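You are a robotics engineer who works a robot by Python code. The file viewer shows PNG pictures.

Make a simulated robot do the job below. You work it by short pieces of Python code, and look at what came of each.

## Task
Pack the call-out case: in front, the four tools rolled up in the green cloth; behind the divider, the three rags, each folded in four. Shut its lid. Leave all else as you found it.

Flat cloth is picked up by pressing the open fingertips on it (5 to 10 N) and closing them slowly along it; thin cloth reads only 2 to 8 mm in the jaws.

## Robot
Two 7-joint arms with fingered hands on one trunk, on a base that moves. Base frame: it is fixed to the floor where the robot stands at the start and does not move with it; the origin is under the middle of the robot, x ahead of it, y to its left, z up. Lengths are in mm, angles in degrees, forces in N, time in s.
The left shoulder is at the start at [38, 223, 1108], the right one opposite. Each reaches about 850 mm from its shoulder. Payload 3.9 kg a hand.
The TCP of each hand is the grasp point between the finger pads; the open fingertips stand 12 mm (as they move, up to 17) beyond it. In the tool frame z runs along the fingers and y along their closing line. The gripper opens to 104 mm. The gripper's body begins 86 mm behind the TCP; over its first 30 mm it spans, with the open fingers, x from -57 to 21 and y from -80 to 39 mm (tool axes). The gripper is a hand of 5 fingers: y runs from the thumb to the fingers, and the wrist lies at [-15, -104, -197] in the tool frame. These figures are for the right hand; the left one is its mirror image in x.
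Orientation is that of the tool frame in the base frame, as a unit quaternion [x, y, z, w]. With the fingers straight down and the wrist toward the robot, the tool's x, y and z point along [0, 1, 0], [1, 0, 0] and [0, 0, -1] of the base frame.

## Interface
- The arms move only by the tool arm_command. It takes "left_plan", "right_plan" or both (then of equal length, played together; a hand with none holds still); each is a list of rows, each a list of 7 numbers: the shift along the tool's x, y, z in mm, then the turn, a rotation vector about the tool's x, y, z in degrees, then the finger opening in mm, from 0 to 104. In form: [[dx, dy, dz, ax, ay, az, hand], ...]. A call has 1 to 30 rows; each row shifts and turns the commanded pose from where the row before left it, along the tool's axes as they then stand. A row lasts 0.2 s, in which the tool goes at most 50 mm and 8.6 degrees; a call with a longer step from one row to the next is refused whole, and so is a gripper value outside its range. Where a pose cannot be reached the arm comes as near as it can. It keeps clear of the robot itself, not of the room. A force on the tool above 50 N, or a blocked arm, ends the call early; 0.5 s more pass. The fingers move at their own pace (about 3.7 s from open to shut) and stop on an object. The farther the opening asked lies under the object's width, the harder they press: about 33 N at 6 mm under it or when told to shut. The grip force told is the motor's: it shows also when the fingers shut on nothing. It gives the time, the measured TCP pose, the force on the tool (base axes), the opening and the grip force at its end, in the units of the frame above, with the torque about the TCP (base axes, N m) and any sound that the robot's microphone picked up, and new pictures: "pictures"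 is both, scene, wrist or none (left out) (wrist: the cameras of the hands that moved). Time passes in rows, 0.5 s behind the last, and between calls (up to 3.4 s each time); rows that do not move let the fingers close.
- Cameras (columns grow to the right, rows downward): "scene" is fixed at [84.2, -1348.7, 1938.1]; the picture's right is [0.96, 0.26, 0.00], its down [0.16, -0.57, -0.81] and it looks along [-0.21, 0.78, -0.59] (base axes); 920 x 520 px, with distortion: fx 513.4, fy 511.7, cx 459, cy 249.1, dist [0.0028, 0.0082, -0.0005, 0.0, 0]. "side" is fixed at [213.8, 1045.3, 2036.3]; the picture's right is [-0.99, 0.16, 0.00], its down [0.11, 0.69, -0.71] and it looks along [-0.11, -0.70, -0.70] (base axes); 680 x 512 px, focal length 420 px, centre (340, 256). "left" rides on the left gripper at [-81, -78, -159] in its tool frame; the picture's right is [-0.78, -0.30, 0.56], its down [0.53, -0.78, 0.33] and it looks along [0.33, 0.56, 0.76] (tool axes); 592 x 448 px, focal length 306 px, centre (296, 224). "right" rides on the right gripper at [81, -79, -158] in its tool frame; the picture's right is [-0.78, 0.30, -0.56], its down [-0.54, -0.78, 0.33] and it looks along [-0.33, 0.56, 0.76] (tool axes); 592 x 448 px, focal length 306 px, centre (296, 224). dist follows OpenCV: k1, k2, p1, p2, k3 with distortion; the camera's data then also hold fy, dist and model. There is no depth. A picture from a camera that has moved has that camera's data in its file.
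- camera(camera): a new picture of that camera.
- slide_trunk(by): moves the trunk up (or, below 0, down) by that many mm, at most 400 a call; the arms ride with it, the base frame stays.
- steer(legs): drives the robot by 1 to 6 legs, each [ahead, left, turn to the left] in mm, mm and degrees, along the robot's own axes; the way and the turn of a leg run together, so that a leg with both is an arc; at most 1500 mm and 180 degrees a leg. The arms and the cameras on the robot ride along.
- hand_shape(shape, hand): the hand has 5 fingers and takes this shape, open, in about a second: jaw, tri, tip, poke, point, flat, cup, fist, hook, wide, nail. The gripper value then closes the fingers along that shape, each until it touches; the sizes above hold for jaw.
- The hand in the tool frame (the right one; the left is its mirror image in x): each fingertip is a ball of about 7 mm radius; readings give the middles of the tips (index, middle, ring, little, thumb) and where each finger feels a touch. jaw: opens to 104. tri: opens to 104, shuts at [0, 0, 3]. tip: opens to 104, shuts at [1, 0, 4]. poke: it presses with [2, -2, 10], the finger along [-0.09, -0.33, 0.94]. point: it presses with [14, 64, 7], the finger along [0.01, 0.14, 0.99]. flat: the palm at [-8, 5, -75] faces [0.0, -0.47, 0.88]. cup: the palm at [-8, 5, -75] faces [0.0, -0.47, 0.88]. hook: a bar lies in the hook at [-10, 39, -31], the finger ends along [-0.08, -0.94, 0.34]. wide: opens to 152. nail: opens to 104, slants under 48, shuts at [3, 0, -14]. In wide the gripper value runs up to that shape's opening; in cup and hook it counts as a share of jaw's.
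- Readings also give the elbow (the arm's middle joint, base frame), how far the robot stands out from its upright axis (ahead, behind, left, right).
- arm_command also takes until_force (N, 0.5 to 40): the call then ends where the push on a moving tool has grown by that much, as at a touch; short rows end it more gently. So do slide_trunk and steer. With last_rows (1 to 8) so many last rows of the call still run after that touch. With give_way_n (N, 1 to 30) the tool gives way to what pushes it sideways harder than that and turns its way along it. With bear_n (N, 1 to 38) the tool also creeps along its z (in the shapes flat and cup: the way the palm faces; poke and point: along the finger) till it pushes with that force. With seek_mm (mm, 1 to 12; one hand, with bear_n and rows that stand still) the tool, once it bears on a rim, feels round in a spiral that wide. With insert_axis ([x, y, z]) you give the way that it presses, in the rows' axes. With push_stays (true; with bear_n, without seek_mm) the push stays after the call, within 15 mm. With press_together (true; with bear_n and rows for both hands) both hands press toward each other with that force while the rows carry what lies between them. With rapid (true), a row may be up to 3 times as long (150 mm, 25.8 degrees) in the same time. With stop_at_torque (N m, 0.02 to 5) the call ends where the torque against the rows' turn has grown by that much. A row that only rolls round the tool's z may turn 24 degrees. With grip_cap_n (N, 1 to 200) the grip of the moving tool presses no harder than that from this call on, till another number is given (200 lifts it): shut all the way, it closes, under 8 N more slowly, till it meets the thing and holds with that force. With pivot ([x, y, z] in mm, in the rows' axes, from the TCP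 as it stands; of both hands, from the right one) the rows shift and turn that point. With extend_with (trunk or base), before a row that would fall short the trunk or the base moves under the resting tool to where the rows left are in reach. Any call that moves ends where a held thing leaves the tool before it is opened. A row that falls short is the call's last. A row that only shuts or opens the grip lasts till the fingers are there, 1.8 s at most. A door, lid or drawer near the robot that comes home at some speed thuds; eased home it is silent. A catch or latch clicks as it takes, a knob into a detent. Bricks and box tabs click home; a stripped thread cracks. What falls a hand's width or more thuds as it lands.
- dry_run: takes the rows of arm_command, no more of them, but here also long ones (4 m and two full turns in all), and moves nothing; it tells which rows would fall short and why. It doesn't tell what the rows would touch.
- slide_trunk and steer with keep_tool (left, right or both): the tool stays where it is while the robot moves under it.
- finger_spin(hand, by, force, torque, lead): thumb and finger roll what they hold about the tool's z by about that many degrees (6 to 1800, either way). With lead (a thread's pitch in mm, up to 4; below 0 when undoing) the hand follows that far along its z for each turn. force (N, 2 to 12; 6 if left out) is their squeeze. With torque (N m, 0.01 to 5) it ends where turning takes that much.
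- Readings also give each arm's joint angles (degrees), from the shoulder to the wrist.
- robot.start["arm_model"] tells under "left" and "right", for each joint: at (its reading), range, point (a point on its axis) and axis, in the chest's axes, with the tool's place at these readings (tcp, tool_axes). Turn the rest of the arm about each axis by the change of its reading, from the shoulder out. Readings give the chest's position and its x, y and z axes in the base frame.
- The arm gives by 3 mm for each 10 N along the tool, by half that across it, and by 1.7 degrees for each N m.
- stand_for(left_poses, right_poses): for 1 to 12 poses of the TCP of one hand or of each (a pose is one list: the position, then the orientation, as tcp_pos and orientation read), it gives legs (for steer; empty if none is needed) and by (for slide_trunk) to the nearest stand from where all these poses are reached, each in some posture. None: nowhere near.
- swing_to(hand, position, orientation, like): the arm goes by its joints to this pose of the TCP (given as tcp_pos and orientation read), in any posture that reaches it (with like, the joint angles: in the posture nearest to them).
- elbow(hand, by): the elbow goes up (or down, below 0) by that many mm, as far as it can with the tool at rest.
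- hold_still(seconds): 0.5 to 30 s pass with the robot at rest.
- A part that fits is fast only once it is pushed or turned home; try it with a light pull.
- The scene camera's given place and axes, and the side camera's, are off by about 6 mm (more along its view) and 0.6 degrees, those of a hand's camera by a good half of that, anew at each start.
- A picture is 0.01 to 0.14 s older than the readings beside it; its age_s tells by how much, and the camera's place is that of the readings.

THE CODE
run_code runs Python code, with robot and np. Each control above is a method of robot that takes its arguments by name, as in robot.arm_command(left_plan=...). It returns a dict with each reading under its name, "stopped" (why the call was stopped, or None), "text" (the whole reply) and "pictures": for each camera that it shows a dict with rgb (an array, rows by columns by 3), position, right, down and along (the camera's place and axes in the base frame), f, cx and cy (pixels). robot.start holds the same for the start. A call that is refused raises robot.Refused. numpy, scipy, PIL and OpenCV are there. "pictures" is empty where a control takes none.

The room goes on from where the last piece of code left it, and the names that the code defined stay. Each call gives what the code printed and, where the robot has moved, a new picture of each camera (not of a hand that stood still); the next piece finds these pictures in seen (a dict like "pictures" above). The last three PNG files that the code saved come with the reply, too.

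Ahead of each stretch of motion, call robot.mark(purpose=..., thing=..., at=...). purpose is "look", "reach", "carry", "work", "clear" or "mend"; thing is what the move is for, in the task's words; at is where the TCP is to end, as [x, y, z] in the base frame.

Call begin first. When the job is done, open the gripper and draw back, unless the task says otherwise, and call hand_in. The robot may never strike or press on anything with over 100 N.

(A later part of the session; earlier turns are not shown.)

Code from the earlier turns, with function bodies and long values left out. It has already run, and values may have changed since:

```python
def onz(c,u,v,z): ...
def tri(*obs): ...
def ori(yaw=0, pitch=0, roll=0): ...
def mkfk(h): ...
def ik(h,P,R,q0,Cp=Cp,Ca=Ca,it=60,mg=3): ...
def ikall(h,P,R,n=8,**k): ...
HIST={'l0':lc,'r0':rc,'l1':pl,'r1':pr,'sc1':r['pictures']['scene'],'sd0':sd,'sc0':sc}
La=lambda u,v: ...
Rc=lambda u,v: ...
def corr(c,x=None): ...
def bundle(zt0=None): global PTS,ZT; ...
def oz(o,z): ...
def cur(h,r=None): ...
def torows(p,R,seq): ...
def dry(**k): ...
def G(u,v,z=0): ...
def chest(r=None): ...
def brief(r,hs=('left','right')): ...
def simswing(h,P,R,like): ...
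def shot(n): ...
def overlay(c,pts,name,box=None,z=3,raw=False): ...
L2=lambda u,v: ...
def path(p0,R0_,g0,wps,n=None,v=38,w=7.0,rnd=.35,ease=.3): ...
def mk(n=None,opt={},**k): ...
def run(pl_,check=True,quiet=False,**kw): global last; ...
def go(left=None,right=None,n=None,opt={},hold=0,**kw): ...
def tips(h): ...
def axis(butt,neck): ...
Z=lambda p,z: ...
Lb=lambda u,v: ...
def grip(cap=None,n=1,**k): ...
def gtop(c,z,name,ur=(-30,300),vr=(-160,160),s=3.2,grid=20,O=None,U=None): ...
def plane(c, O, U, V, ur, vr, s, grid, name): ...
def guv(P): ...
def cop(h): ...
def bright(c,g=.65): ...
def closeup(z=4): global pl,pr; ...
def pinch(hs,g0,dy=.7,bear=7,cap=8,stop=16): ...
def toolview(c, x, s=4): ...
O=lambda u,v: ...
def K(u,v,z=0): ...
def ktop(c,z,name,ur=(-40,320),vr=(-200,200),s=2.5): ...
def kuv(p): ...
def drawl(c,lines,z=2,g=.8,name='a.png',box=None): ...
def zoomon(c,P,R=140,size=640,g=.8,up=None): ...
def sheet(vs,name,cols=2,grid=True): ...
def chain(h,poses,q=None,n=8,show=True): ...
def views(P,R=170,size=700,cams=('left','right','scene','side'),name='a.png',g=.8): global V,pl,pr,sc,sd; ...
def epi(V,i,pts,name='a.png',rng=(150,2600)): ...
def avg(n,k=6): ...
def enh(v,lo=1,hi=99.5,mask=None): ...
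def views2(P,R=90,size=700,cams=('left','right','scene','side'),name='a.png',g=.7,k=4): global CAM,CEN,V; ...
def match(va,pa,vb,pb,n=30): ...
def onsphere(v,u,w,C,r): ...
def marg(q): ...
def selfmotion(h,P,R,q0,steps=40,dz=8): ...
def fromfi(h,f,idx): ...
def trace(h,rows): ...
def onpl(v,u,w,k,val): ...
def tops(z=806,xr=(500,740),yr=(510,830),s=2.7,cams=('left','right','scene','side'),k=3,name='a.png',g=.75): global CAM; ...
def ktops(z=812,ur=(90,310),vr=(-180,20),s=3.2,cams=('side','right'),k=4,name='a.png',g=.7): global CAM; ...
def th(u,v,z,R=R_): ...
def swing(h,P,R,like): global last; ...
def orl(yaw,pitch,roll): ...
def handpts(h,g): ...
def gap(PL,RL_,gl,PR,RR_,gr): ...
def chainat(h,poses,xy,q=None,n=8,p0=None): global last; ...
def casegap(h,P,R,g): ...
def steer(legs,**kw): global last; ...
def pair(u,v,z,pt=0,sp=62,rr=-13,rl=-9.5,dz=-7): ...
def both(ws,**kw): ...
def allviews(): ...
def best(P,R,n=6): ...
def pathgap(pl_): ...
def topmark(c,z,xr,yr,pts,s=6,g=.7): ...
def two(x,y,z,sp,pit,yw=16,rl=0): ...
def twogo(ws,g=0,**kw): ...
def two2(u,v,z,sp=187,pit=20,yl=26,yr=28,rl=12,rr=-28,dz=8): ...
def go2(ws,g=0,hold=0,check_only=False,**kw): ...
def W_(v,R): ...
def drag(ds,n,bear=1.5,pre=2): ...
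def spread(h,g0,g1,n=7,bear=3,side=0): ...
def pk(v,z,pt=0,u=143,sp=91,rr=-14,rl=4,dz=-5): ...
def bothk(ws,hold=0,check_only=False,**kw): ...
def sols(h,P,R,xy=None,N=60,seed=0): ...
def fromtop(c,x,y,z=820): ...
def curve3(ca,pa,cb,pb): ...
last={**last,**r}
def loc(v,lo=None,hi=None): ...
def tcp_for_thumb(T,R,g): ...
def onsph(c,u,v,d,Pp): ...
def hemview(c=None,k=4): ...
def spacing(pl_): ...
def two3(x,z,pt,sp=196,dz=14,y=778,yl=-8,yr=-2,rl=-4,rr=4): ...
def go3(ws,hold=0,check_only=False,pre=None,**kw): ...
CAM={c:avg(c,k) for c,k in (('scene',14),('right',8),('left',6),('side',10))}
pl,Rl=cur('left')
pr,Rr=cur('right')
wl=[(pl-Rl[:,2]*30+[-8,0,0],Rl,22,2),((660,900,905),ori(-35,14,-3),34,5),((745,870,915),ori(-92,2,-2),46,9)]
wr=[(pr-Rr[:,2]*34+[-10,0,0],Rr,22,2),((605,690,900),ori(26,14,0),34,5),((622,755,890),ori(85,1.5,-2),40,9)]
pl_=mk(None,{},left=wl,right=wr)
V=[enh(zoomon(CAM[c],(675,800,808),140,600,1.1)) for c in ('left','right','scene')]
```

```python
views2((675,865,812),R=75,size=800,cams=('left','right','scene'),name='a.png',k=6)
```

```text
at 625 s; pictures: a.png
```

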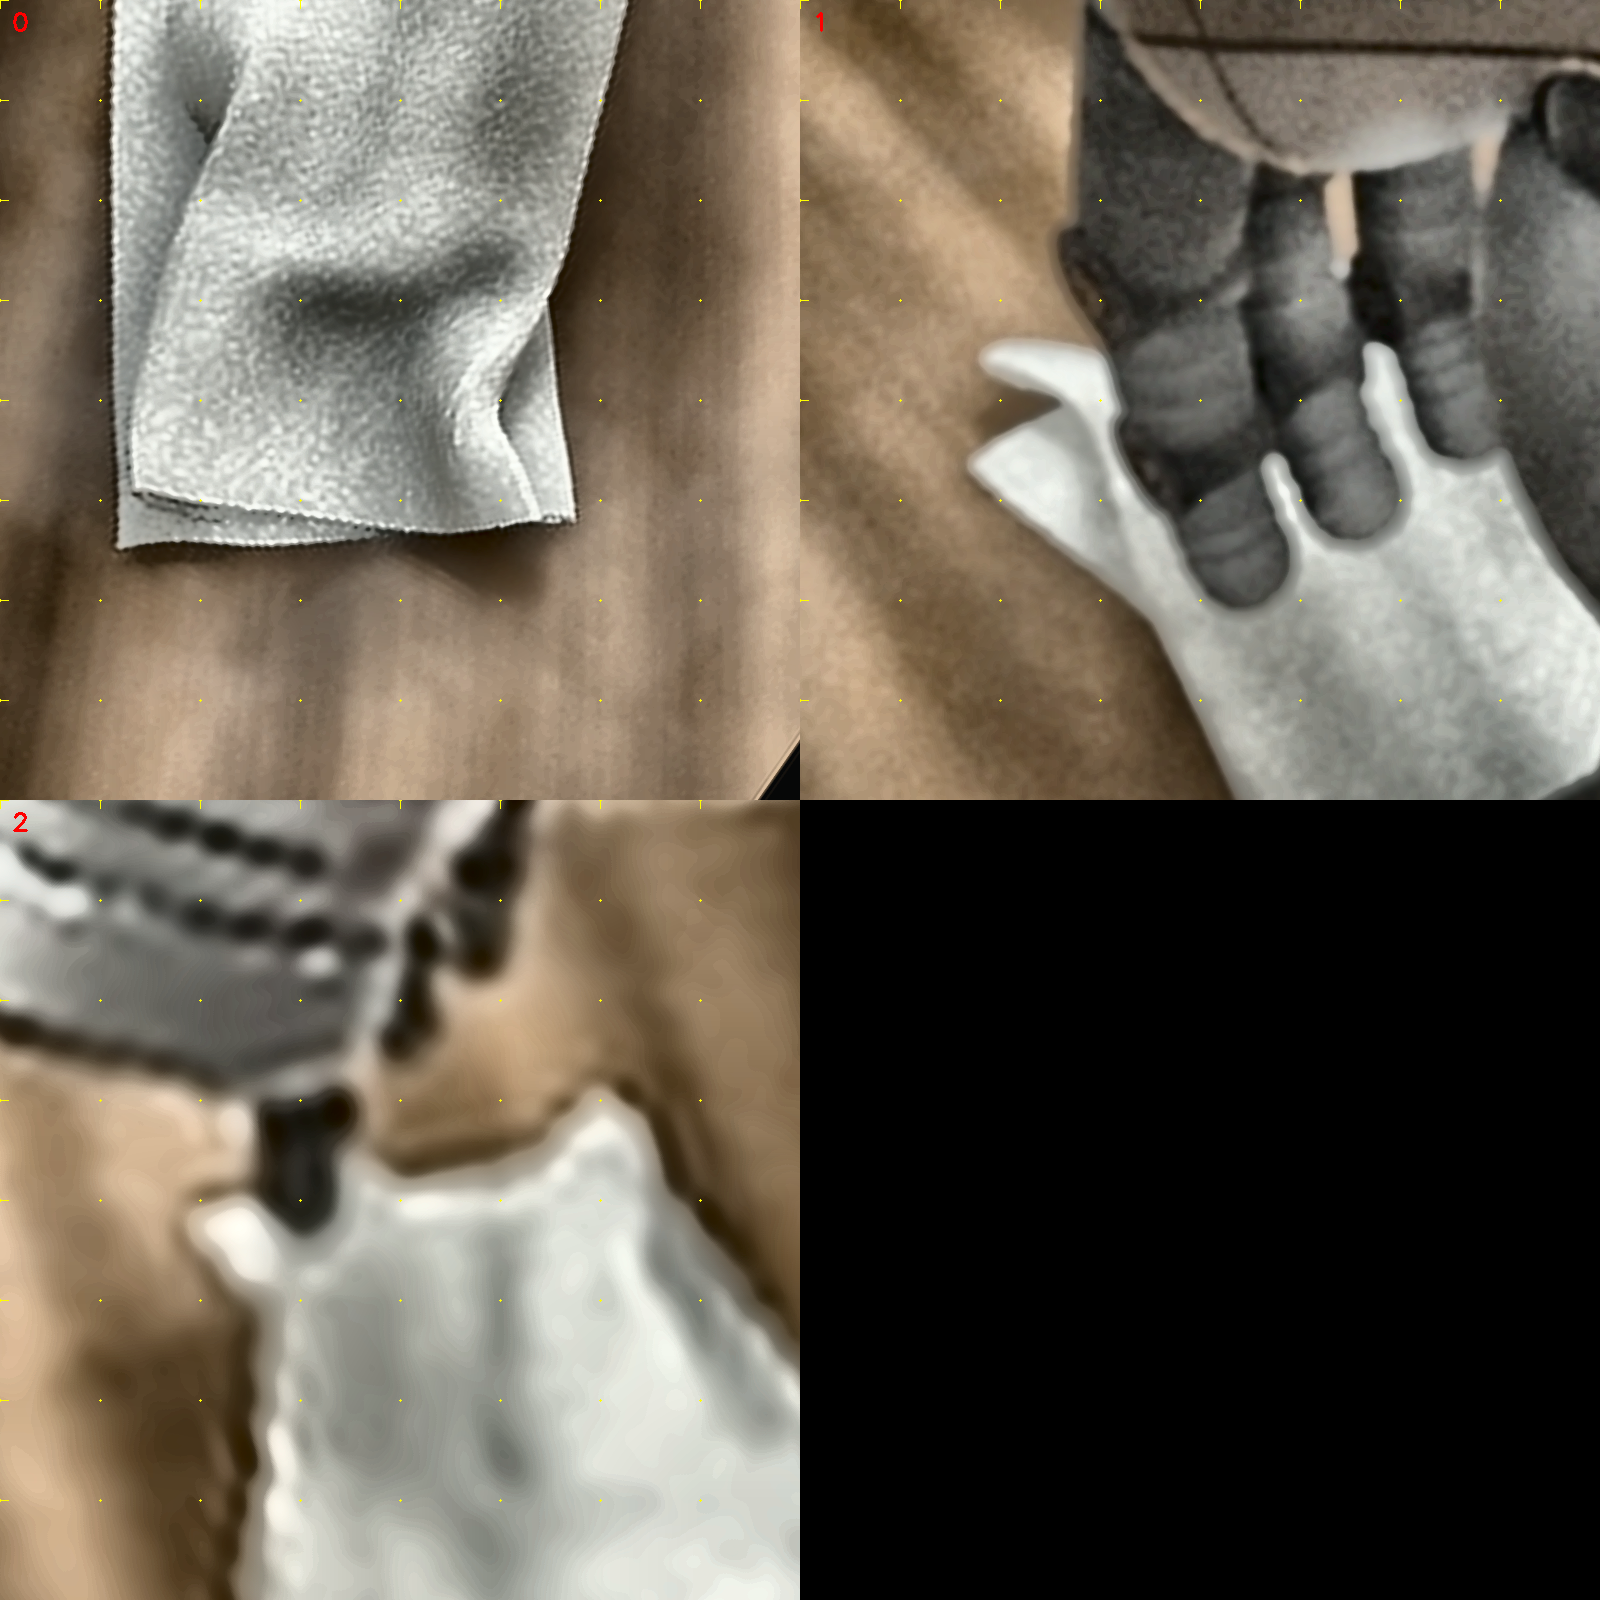

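```python
print('apex',tri((V[0],540,518),(V[1],182,357)))
print('bulge',tri((V[0],574,520),(V[1],170,464)))
print('join',tri((V[0],549,303),(V[1],350,622)))
print('farleft top',tri((V[0],135,490),(V[2],600,295)))
print('farleft bottom',onz(V[0],119,547,802))
curve3(V[0],[(530,490),(515,450),(498,415),(505,370),(525,335)],V[1],[(182,357),(230,385),(270,405),(305,450),(320,510),(335,570),(350,622)])
print(CAM['left']['position'],CAM['right']['position'])
print(HIST[-12:] if isinstance(HIST,list) else type(HIST))
```

```text
apex (array([648. , 891.6, 820.2]), [2.8, 2.8])
bulge (array([639.8, 886.7, 800.7]), [2.6, 2.6])
join (array([643.6, 839.1, 796.1]), [0.9, 0.9])
farleft top (array([720.9, 884.6, 819.4]), [1.5, 1.5])
farleft bottom [728.1 890.3 802. ]
(530, 490) [651.6 883.6 815. ] 0.0 [239. 389.]
(515, 450) [653.9 875.6 813.9] 0.0 [275. 412.]
(498, 415) [654.  855.7 775.8] 0.0 [346. 607.]
(505, 370) [651.4 849.3 783.9] 1.6 [346. 609.]
(525, 335) [647.8 844.5 791.4] 1.5 [346. 609.]
[ 673.9  957.9 1072.2] [ 527.8  680.3 1044.3]
<class 'dict'>
at 625 s; pictures: none, as the robot has not moved
```

```python
W=[((642,771,850),ori(88,1.8,-2),56,4),((644,773,820),ori(88,1.8,-2),56,4)]
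pl_=mk(None,{},right=W);print(pathgap(pl_));chain('right',[w[:2] for w in W])
robot.mark(purpose='reach',thing='white rag, middle of its fold',at=[644,773,818])
go(right=W,hold=1)
print(tips('right').round(1))
views2((660,773,810),R=110,size=800,cams=('left','right'),name='a.png')
```

```text
(4, 9, (np.float64(44.2), [-8.0, 41.0, -32.0], [-46.0, 27.0, -88.0]))
right [642. 771. 850.] q [68.0, 22.0, -96.0, 89.0, 88.0, -40.0, -33.0] err 0.2 elbow [ 511.  401. 1125.] wrist [ 646.  660. 1044.]
right [644. 773. 820.] q [65.0, 20.0, -96.0, 84.0, 88.0, -38.0, -37.0] err 0.0 elbow [ 508.  411. 1109.] wrist [ 648.  662. 1014.]
t 627.3 stopped None
right [643.9 774.  819.9] z [0.03, 0.03, -1.0] y [0.04, 1.0, 0.03] F [-0.3, 0.4, 0.4] w 54.8 gf 0.1 q [64.0, 21.0, -96.0, 84.0, 88.0, -39.0, -37.0]
   right joints allow a turn about the tool's z of [150.0, -100.0]
[[638.8 809.2 817.3]
 [655.9 808.9 816.8]
 [673.  808.3 822.5]
 [686.6 809.8 834.3]
 [642.5 739.2 815.8]]
at 627 s; pictures: scene, right, side, a.png
```

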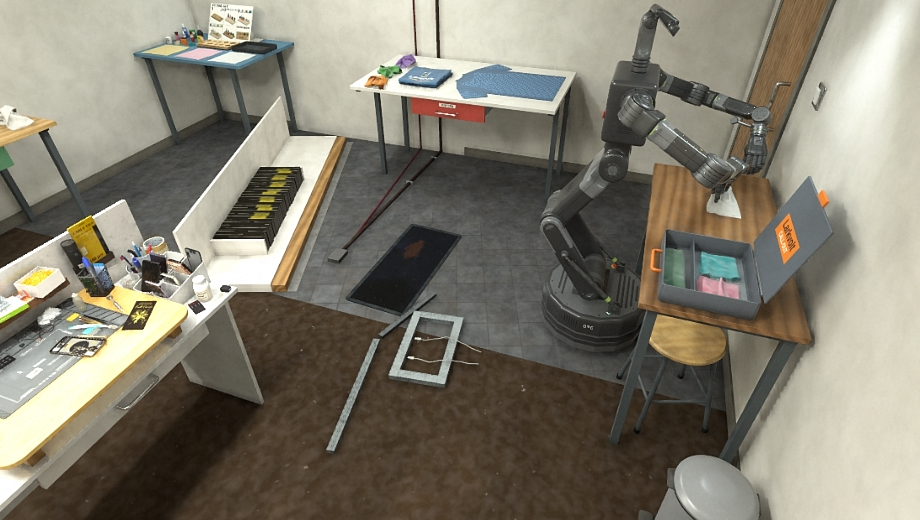

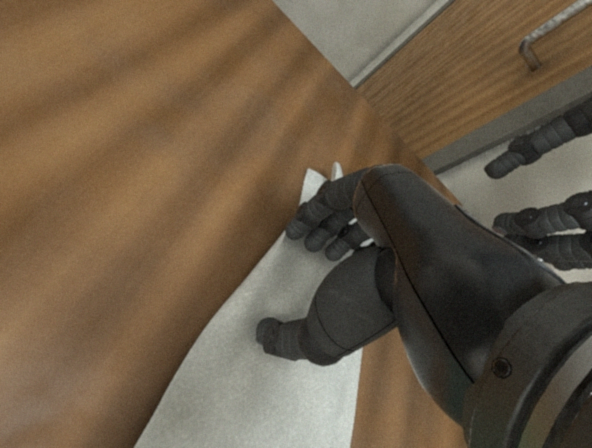

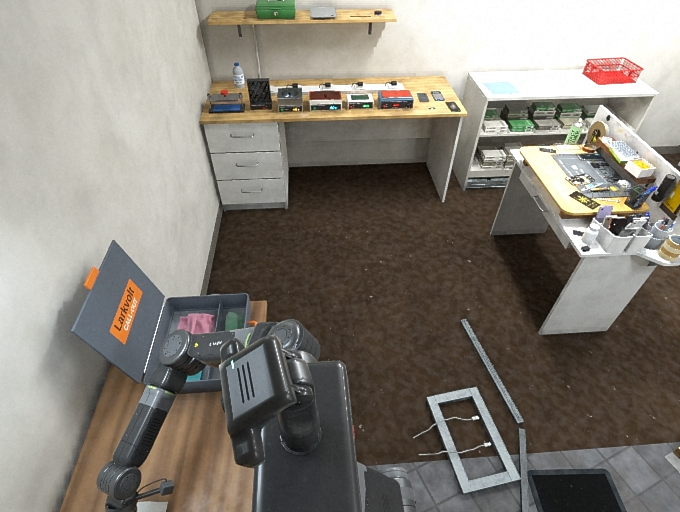

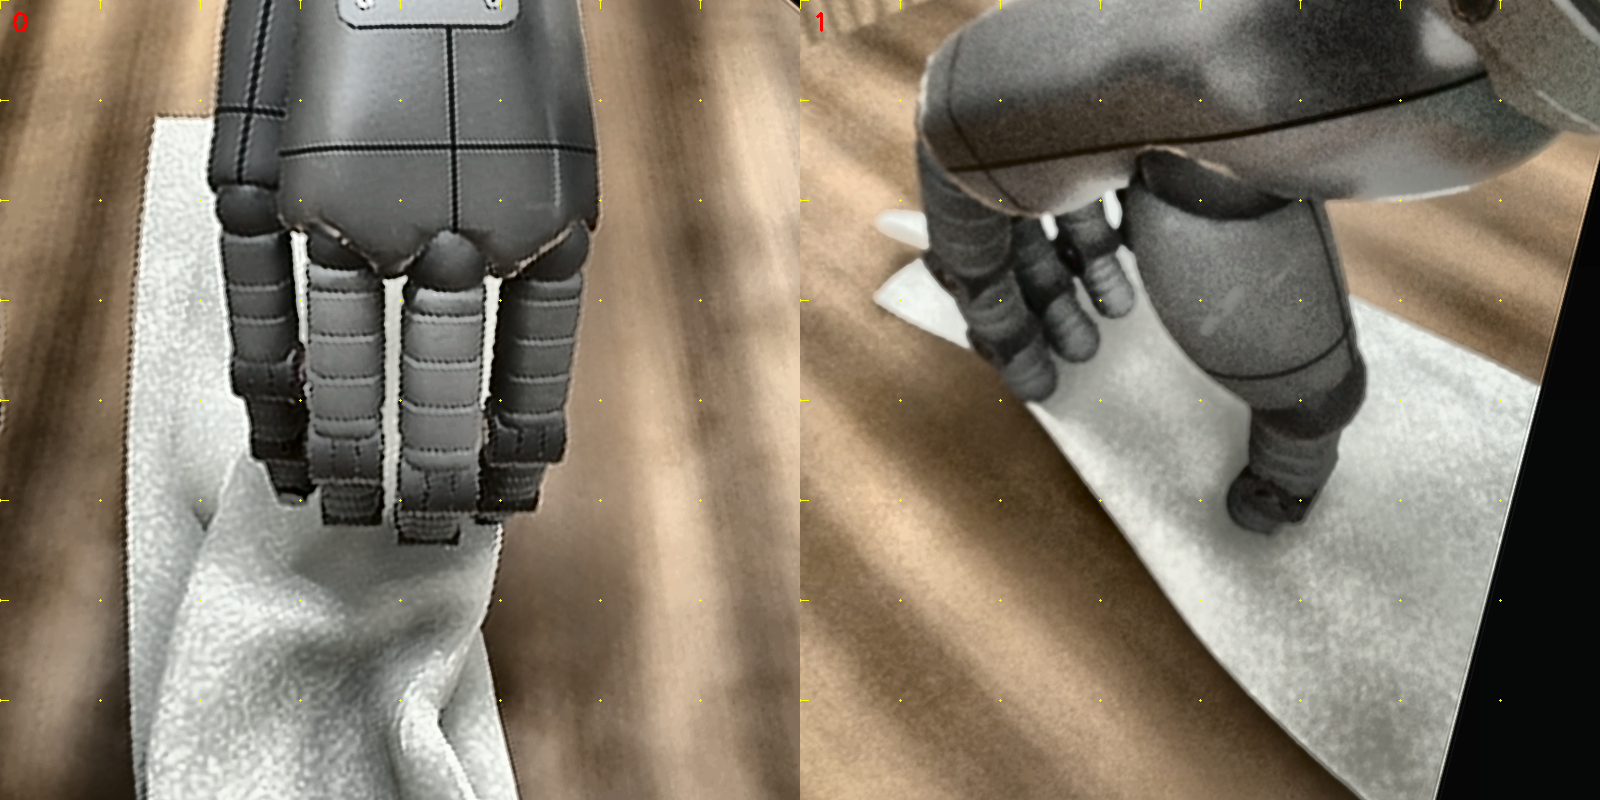

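```python
robot.mark(purpose='work',thing='white rag, pinch up its middle',at=[644,774,814])
rows=[[0,0,0,0,0,0,56]]*4+[[0,.7,0,0,0,0,g] for g in range(52,19,-4)]
run({'right':rows},check=False,bear_n=5.5,grip_cap_n=10)
print(tips('right').round(1))
views2((660,773,810),R=150,size=800,cams=('left','right'),name='a.png')
```

```text
t 633.5 stopped None
right [645.  782.1 812. ] z [0.04, 0.03, -1.0] y [0.04, 1.0, 0.03] F [-0.9, 1.2, 7.4] w 15.6 gf 1.0 q [64.0, 19.0, -95.0, 83.0, 87.0, -38.0, -37.0]
   right joints allow a turn about the tool's z of [150.0, -90.0]
[[639.8 794.7 809.1]
 [656.6 797.2 810.1]
 [673.3 791.6 812.7]
 [688.4 793.  826.4]
 [644.3 774.4 810.7]]
at 633 s; pictures: scene, right, side, a.png
```

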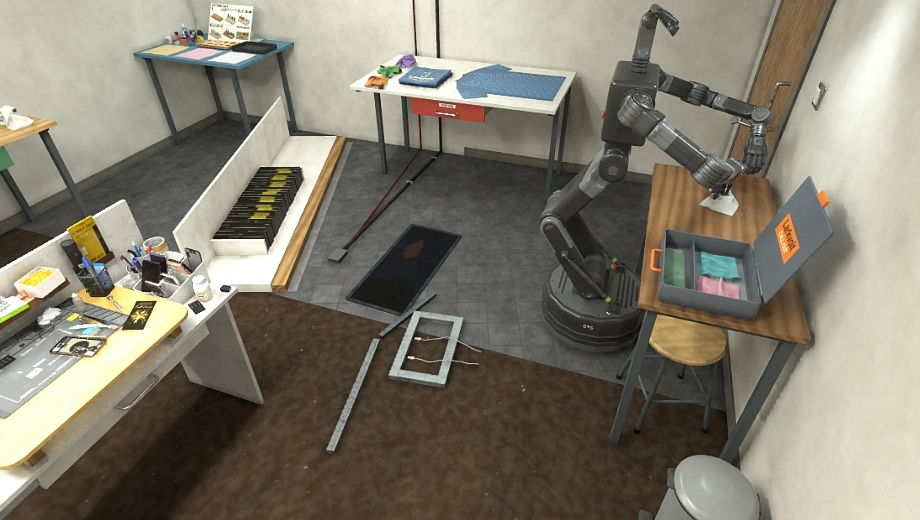

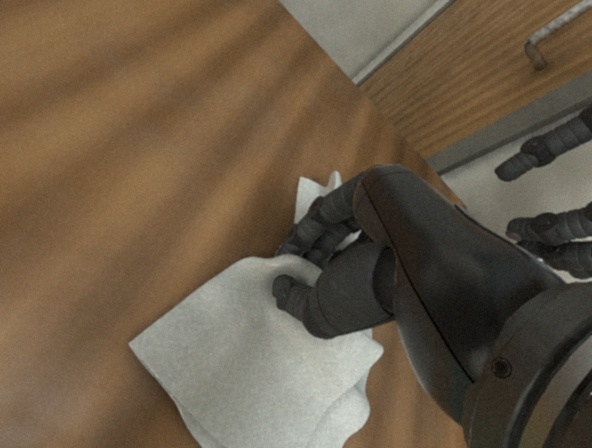

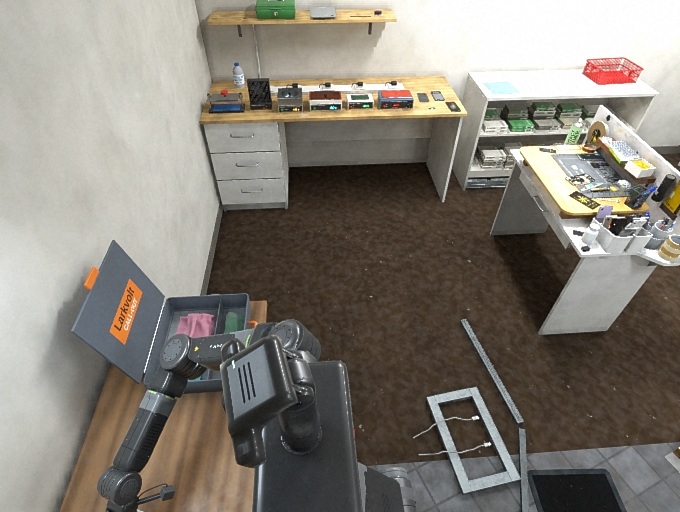

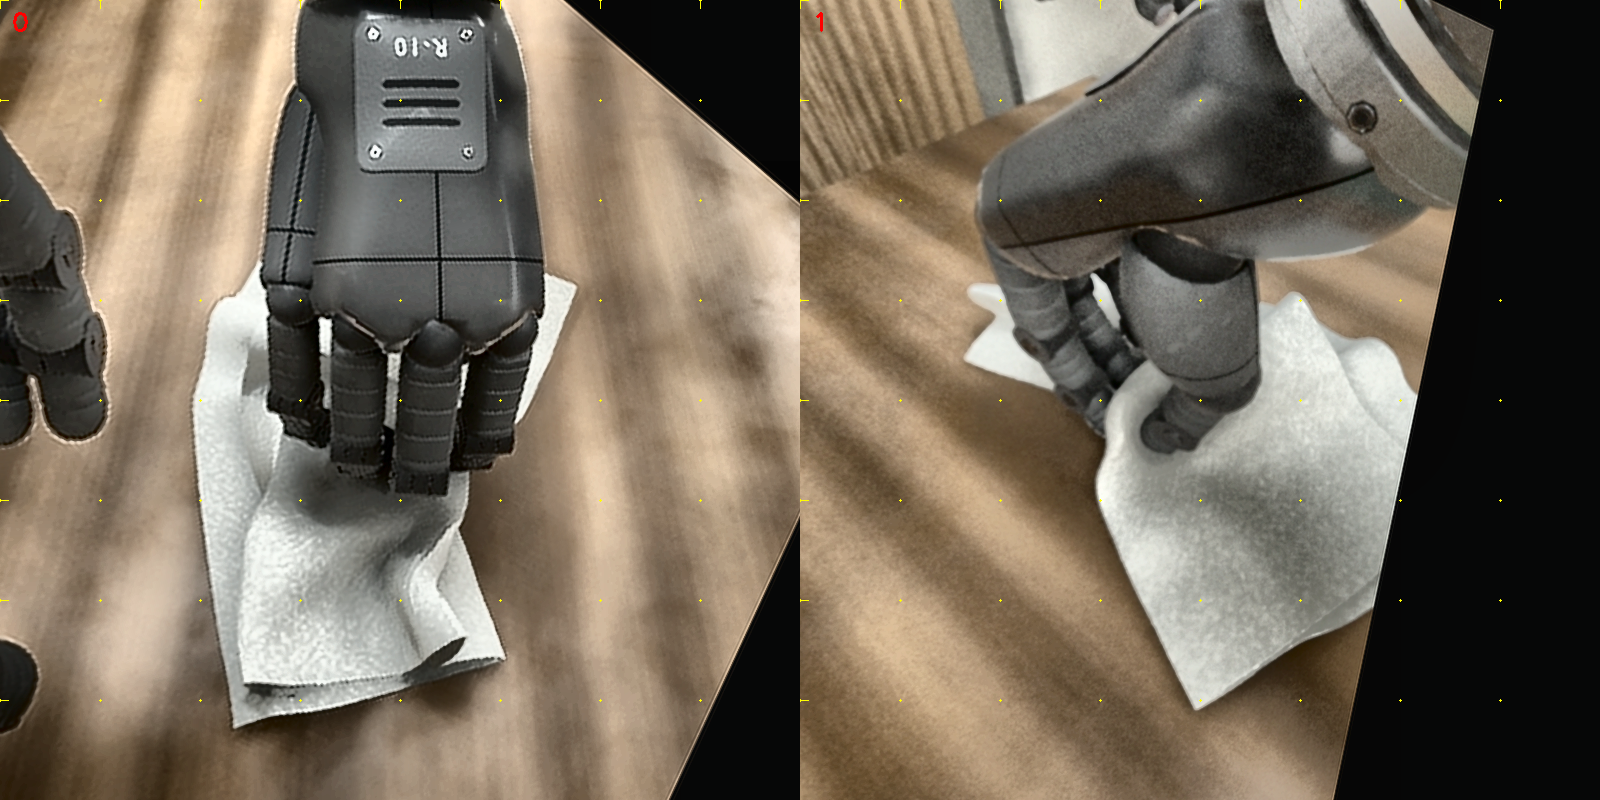

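```python
run({'right':[[0,0,-2,0,0,0,12],[0,0,-1,0,0,0,0],[0,0,0,0,0,0,0]]},check=False,grip_cap_n=10)
print(tips('right').round(1))
robot.mark(purpose='work',thing='white rag, raise its middle',at=[640,778,850])
go(right=[((640,778,850),ori(86,0,-8),0,5)],hold=3)
tops(z=812,xr=(580,780),yr=(630,930),s=2.6,name='a.png')
views2((680,773,820),R=150,size=800,cams=('left','right','scene'),name='b.png')
```

```text
t 634.4 stopped None
right [644.8 780.6 812.2] z [0.04, 0.03, -1.0] y [0.04, 1.0, 0.03] F [-0.3, 0.5, 3.2] w 12.0 gf 9.7 q [64.0, 19.0, -95.0, 83.0, 87.0, -38.0, -37.0]
   right joints allow a turn about the tool's z of [150.0, -90.0]
[[640.4 791.3 809.8]
 [656.1 792.6 810.6]
 [673.2 788.6 813.5]
 [686.2 790.1 826.2]
 [642.5 775.3 812.5]]
t 636.3 stopped None
right [640.1 777.2 848.9] z [0.14, -0.01, -0.99] y [0.06, 1.0, -0.01] F [-0.1, 0.5, -0.5] w 9.2 gf 10.2 q [68.0, 22.0, -97.0, 94.0, 72.0, -40.0, -20.0]
   right joints allow a turn about the tool's z of [130.0, -160.0]
   left_mean force [-0.31, -0.81, -0.05]
   right_mean force [-0.11, 0.42, -0.42]
at 636 s; pictures: scene, right, side, a.png, b.png
```

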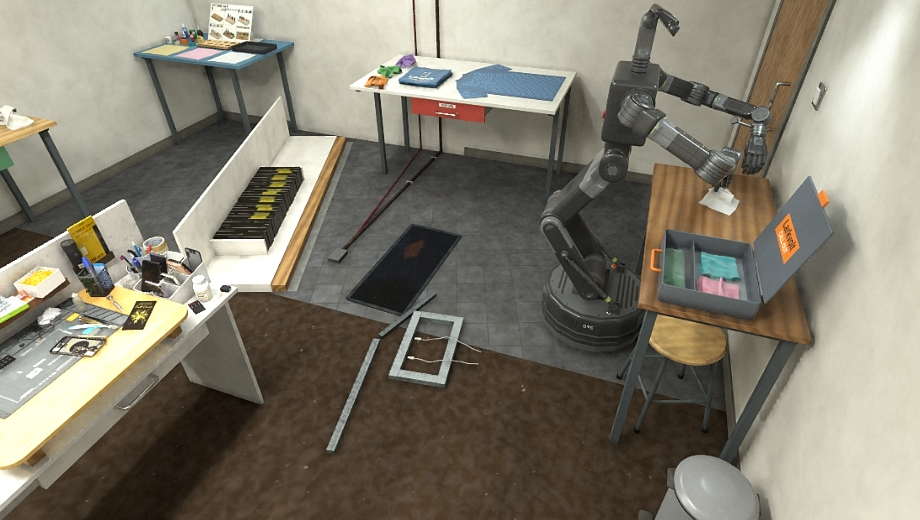

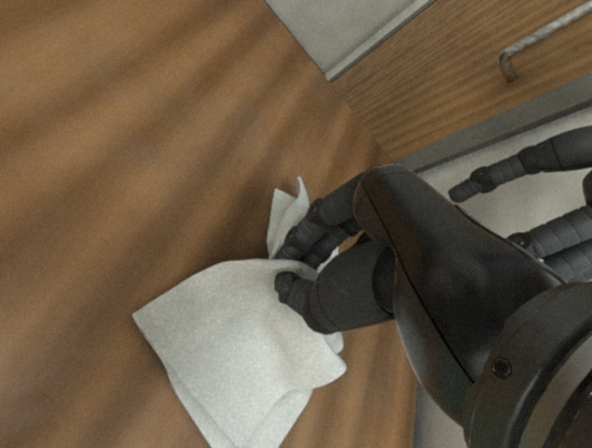

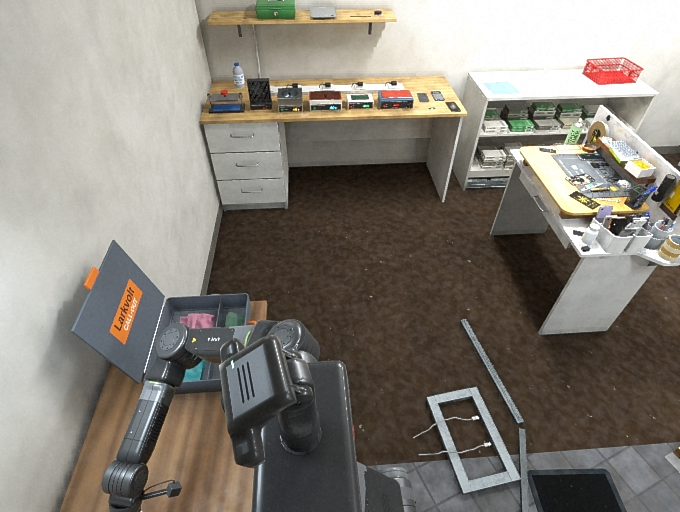

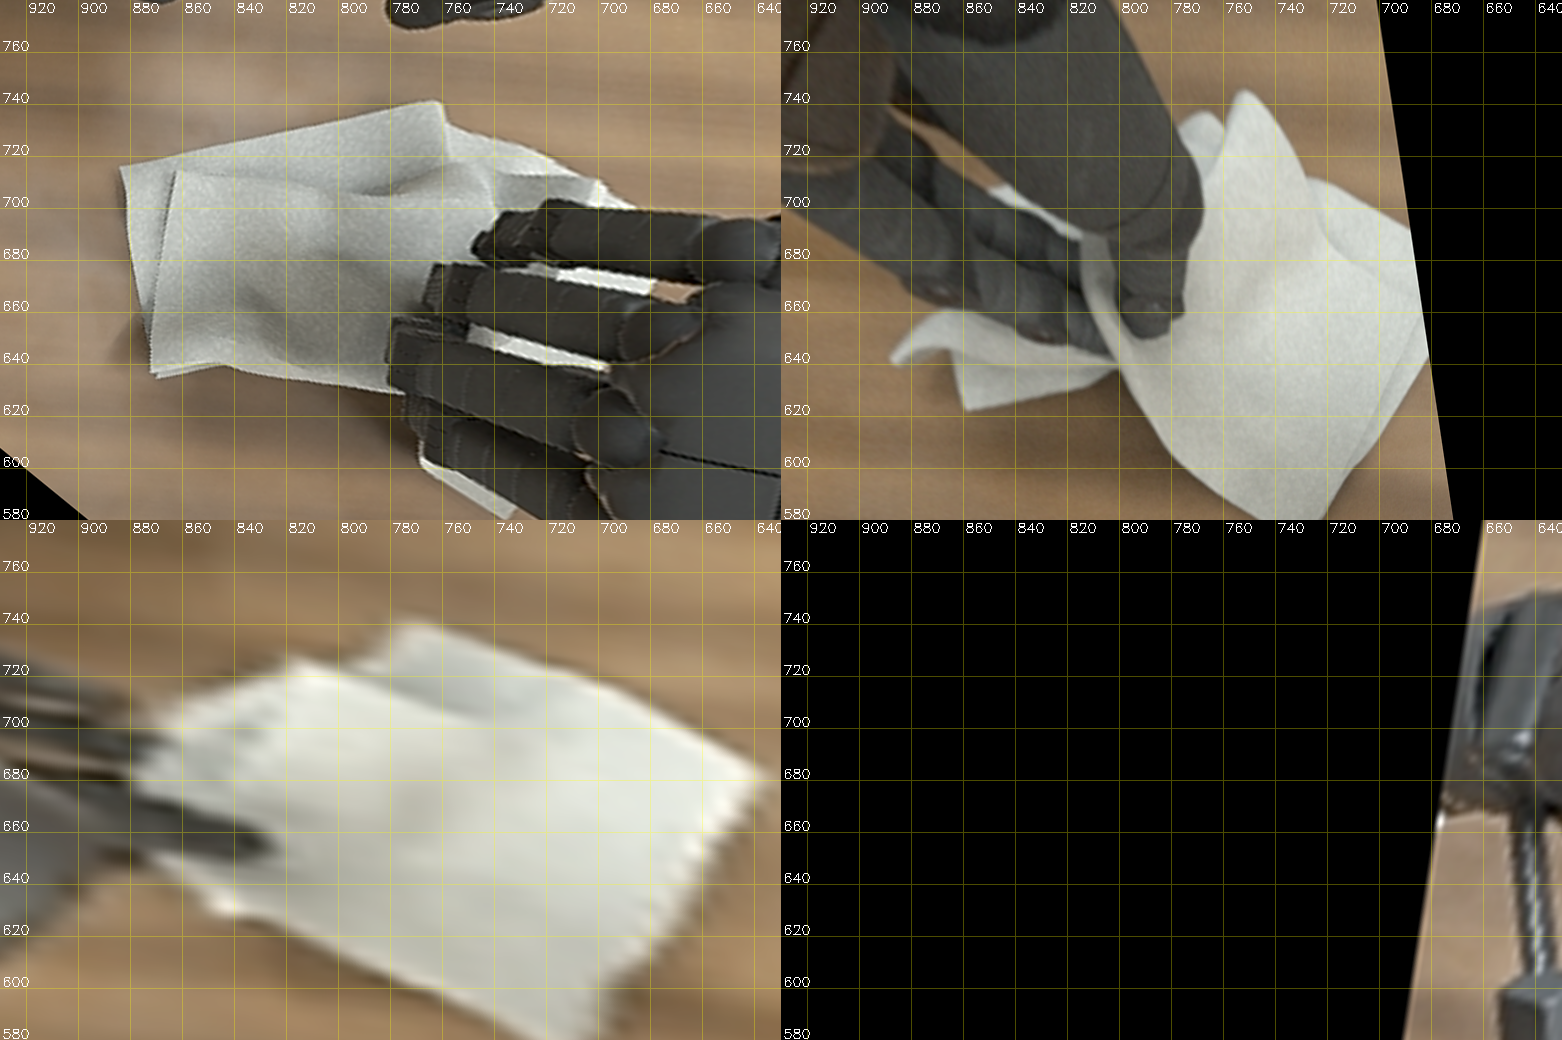

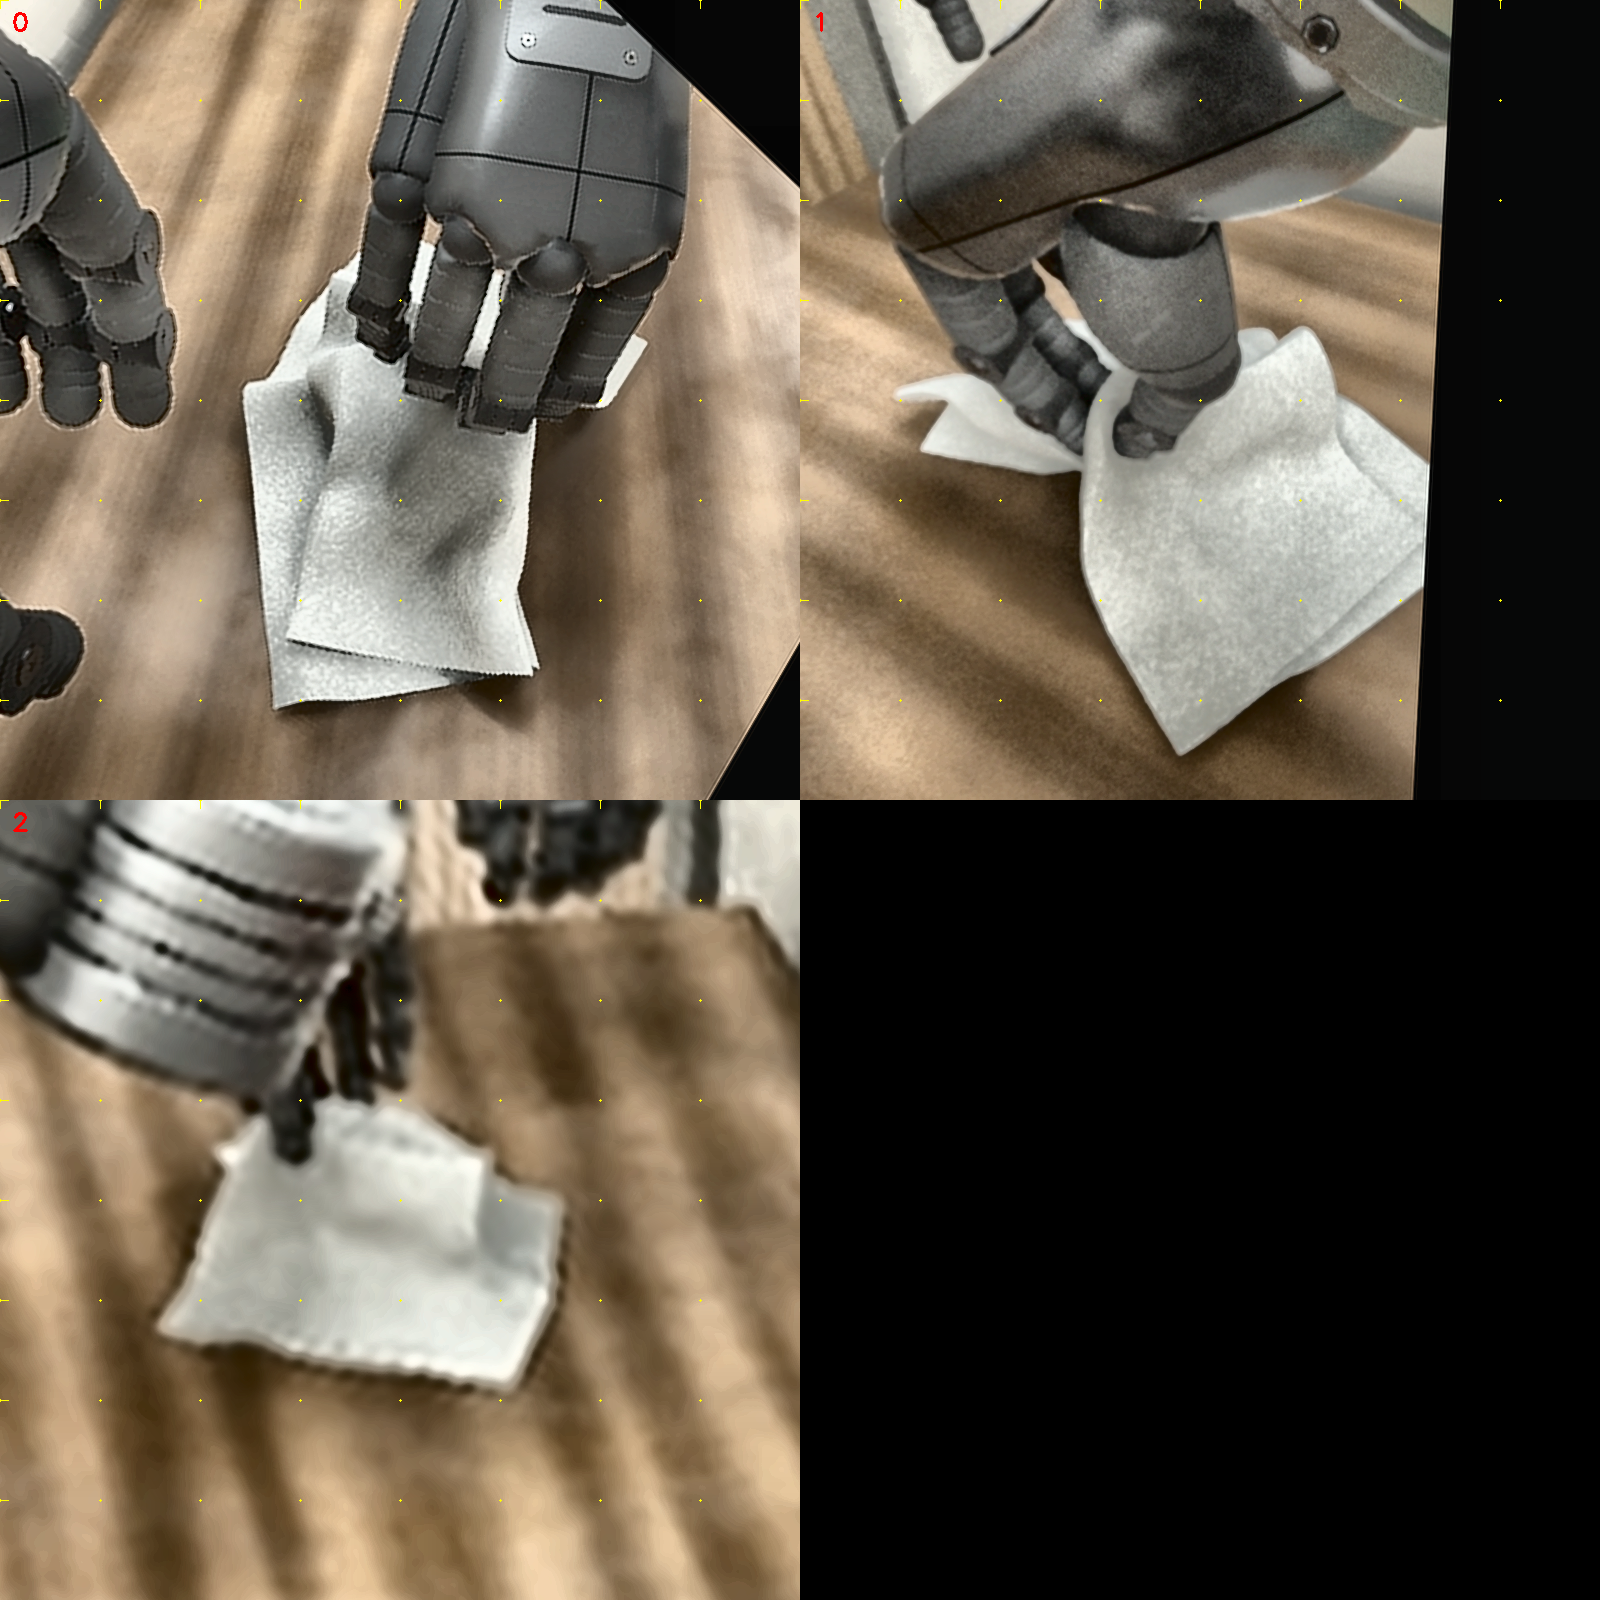

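```python
views2((705,770,825),R=75,size=800,cams=('left','right','scene'),name='a.png',k=6)
```

```text
at 636 s; pictures: a.png
```

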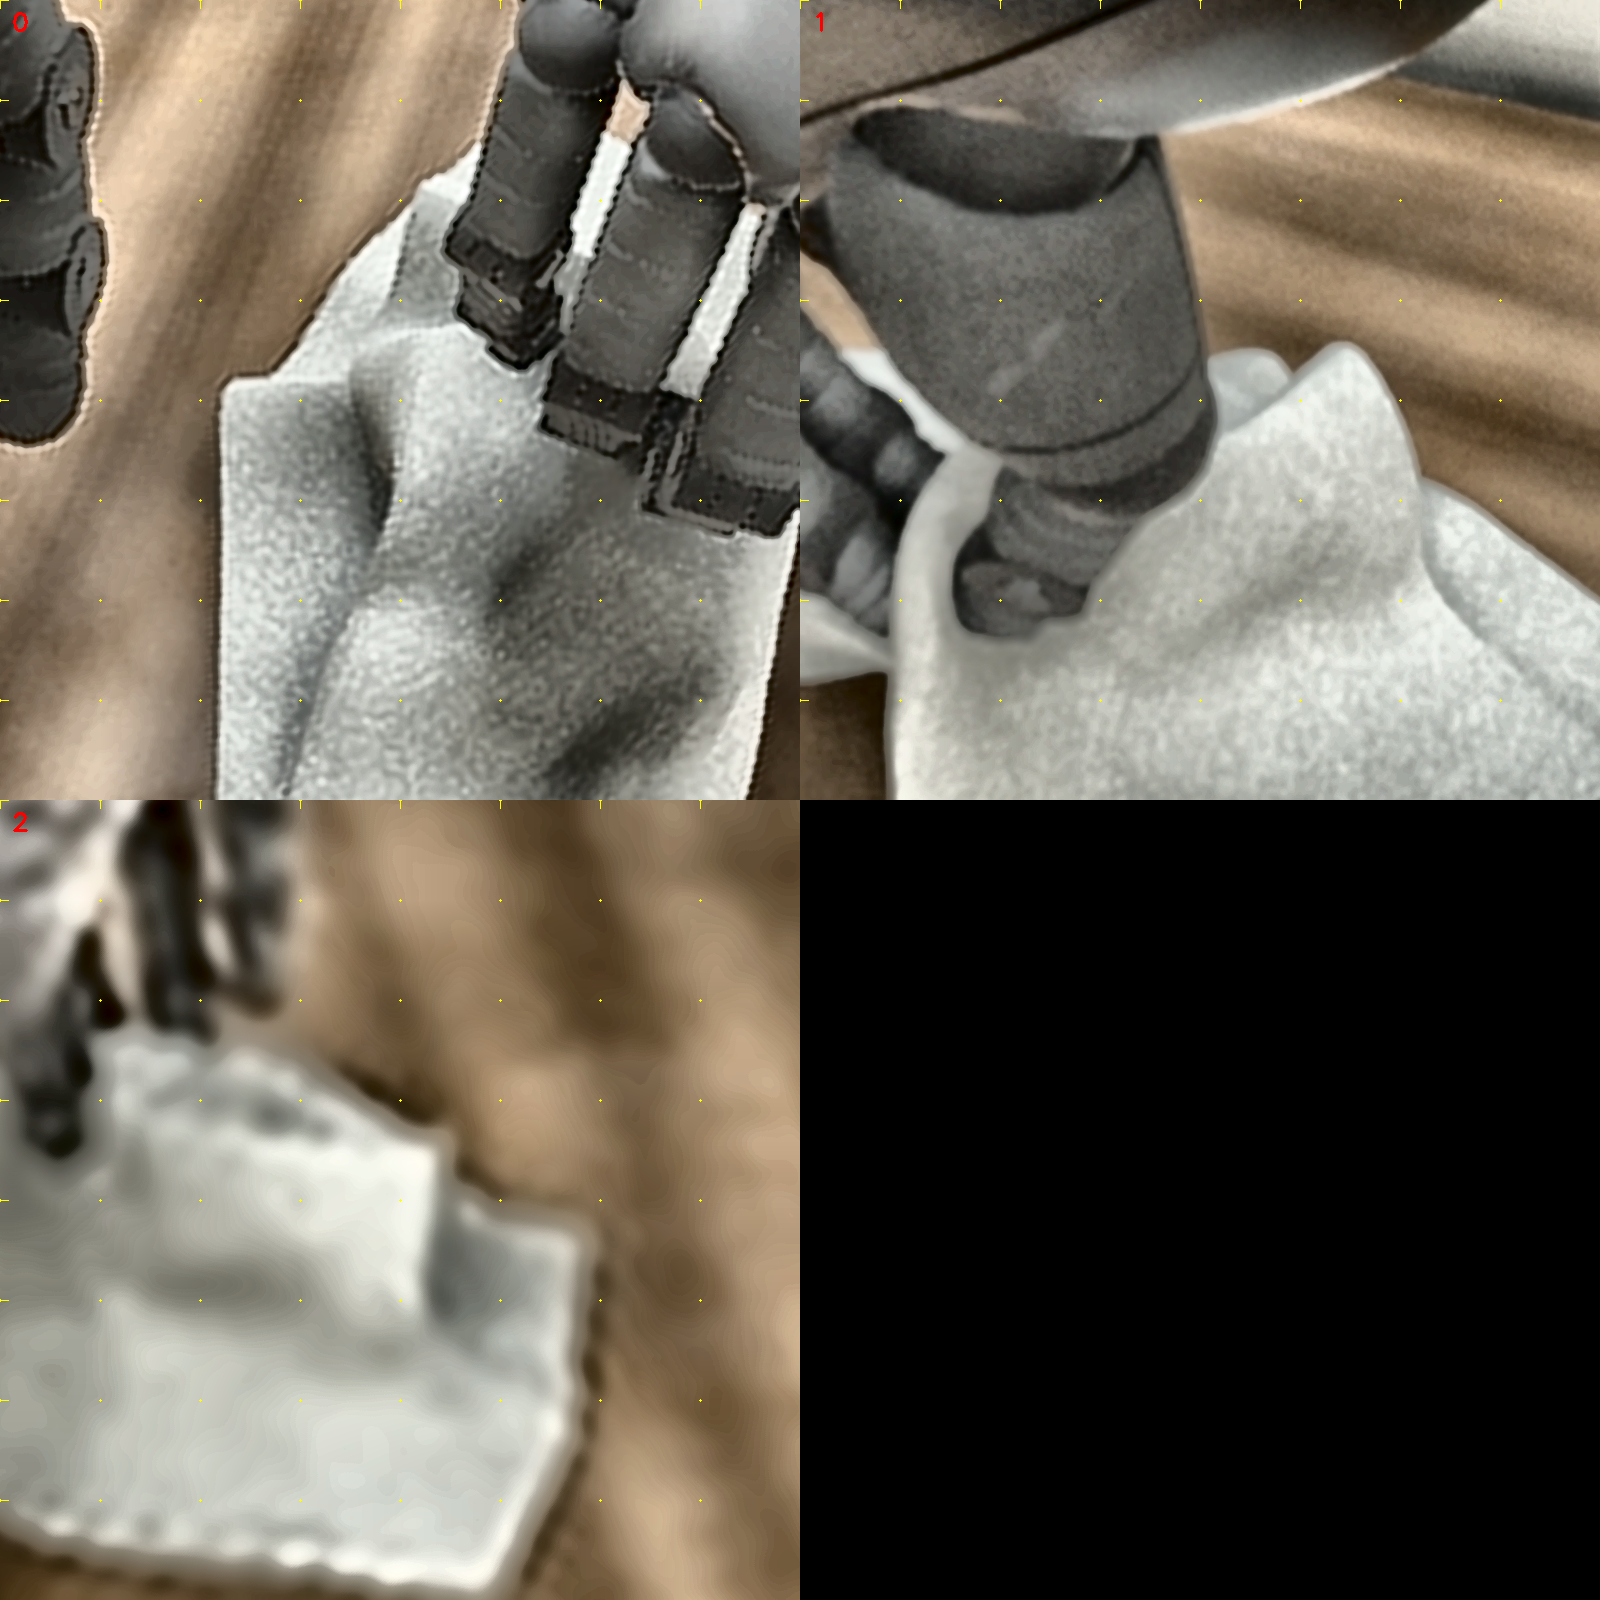

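```python
print('bottom arch tip',tri((V[0],228,385),(V[1],462,352),(V[2],585,440)))
print('top hump tip',tri((V[0],425,185),(V[1],545,345),(V[2],440,345)))
print('top hump foot R',tri((V[1],625,570),(V[2],425,520)))
for p in [(395,330),(360,370),(385,480),(420,380)]:
    print(p,[onz(V[0],*p,z).round() for z in (820,830,840)])
print(tips('right').round(1))
```

```text
bottom arch tip (array([739. , 765.8, 813.7]), [2.7, 3.4, 1.1])
top hump tip (array([703.8, 741.3, 850.4]), [2.3, 2.7, 0.5])
top hump foot R (array([691.5, 722.5, 820. ]), [6.2, 6.2])
(395, 330) [array([709., 749., 820.]), array([708., 757., 830.]), array([707., 766., 840.])]
(360, 370) [array([714., 760., 820.]), array([713., 768., 830.]), array([711., 776., 840.])]
(385, 480) [array([705., 785., 820.]), array([704., 792., 830.]), array([703., 799., 840.])]
(420, 380) [array([703., 761., 820.]), array([701., 769., 830.]), array([700., 776., 840.])]
[[634.9 788.4 845.2]
 [651.4 787.5 847.1]
 [668.8 782.8 853. ]
 [681.8 783.5 866.5]
 [639.2 773.5 847.4]]
at 636 s; pictures: none, as the robot has not moved
```

```python
views2((650,850,818),R=65,size=800,cams=('left','right'),name='a.png',k=6)
```

```text
at 636 s; pictures: a.png
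```

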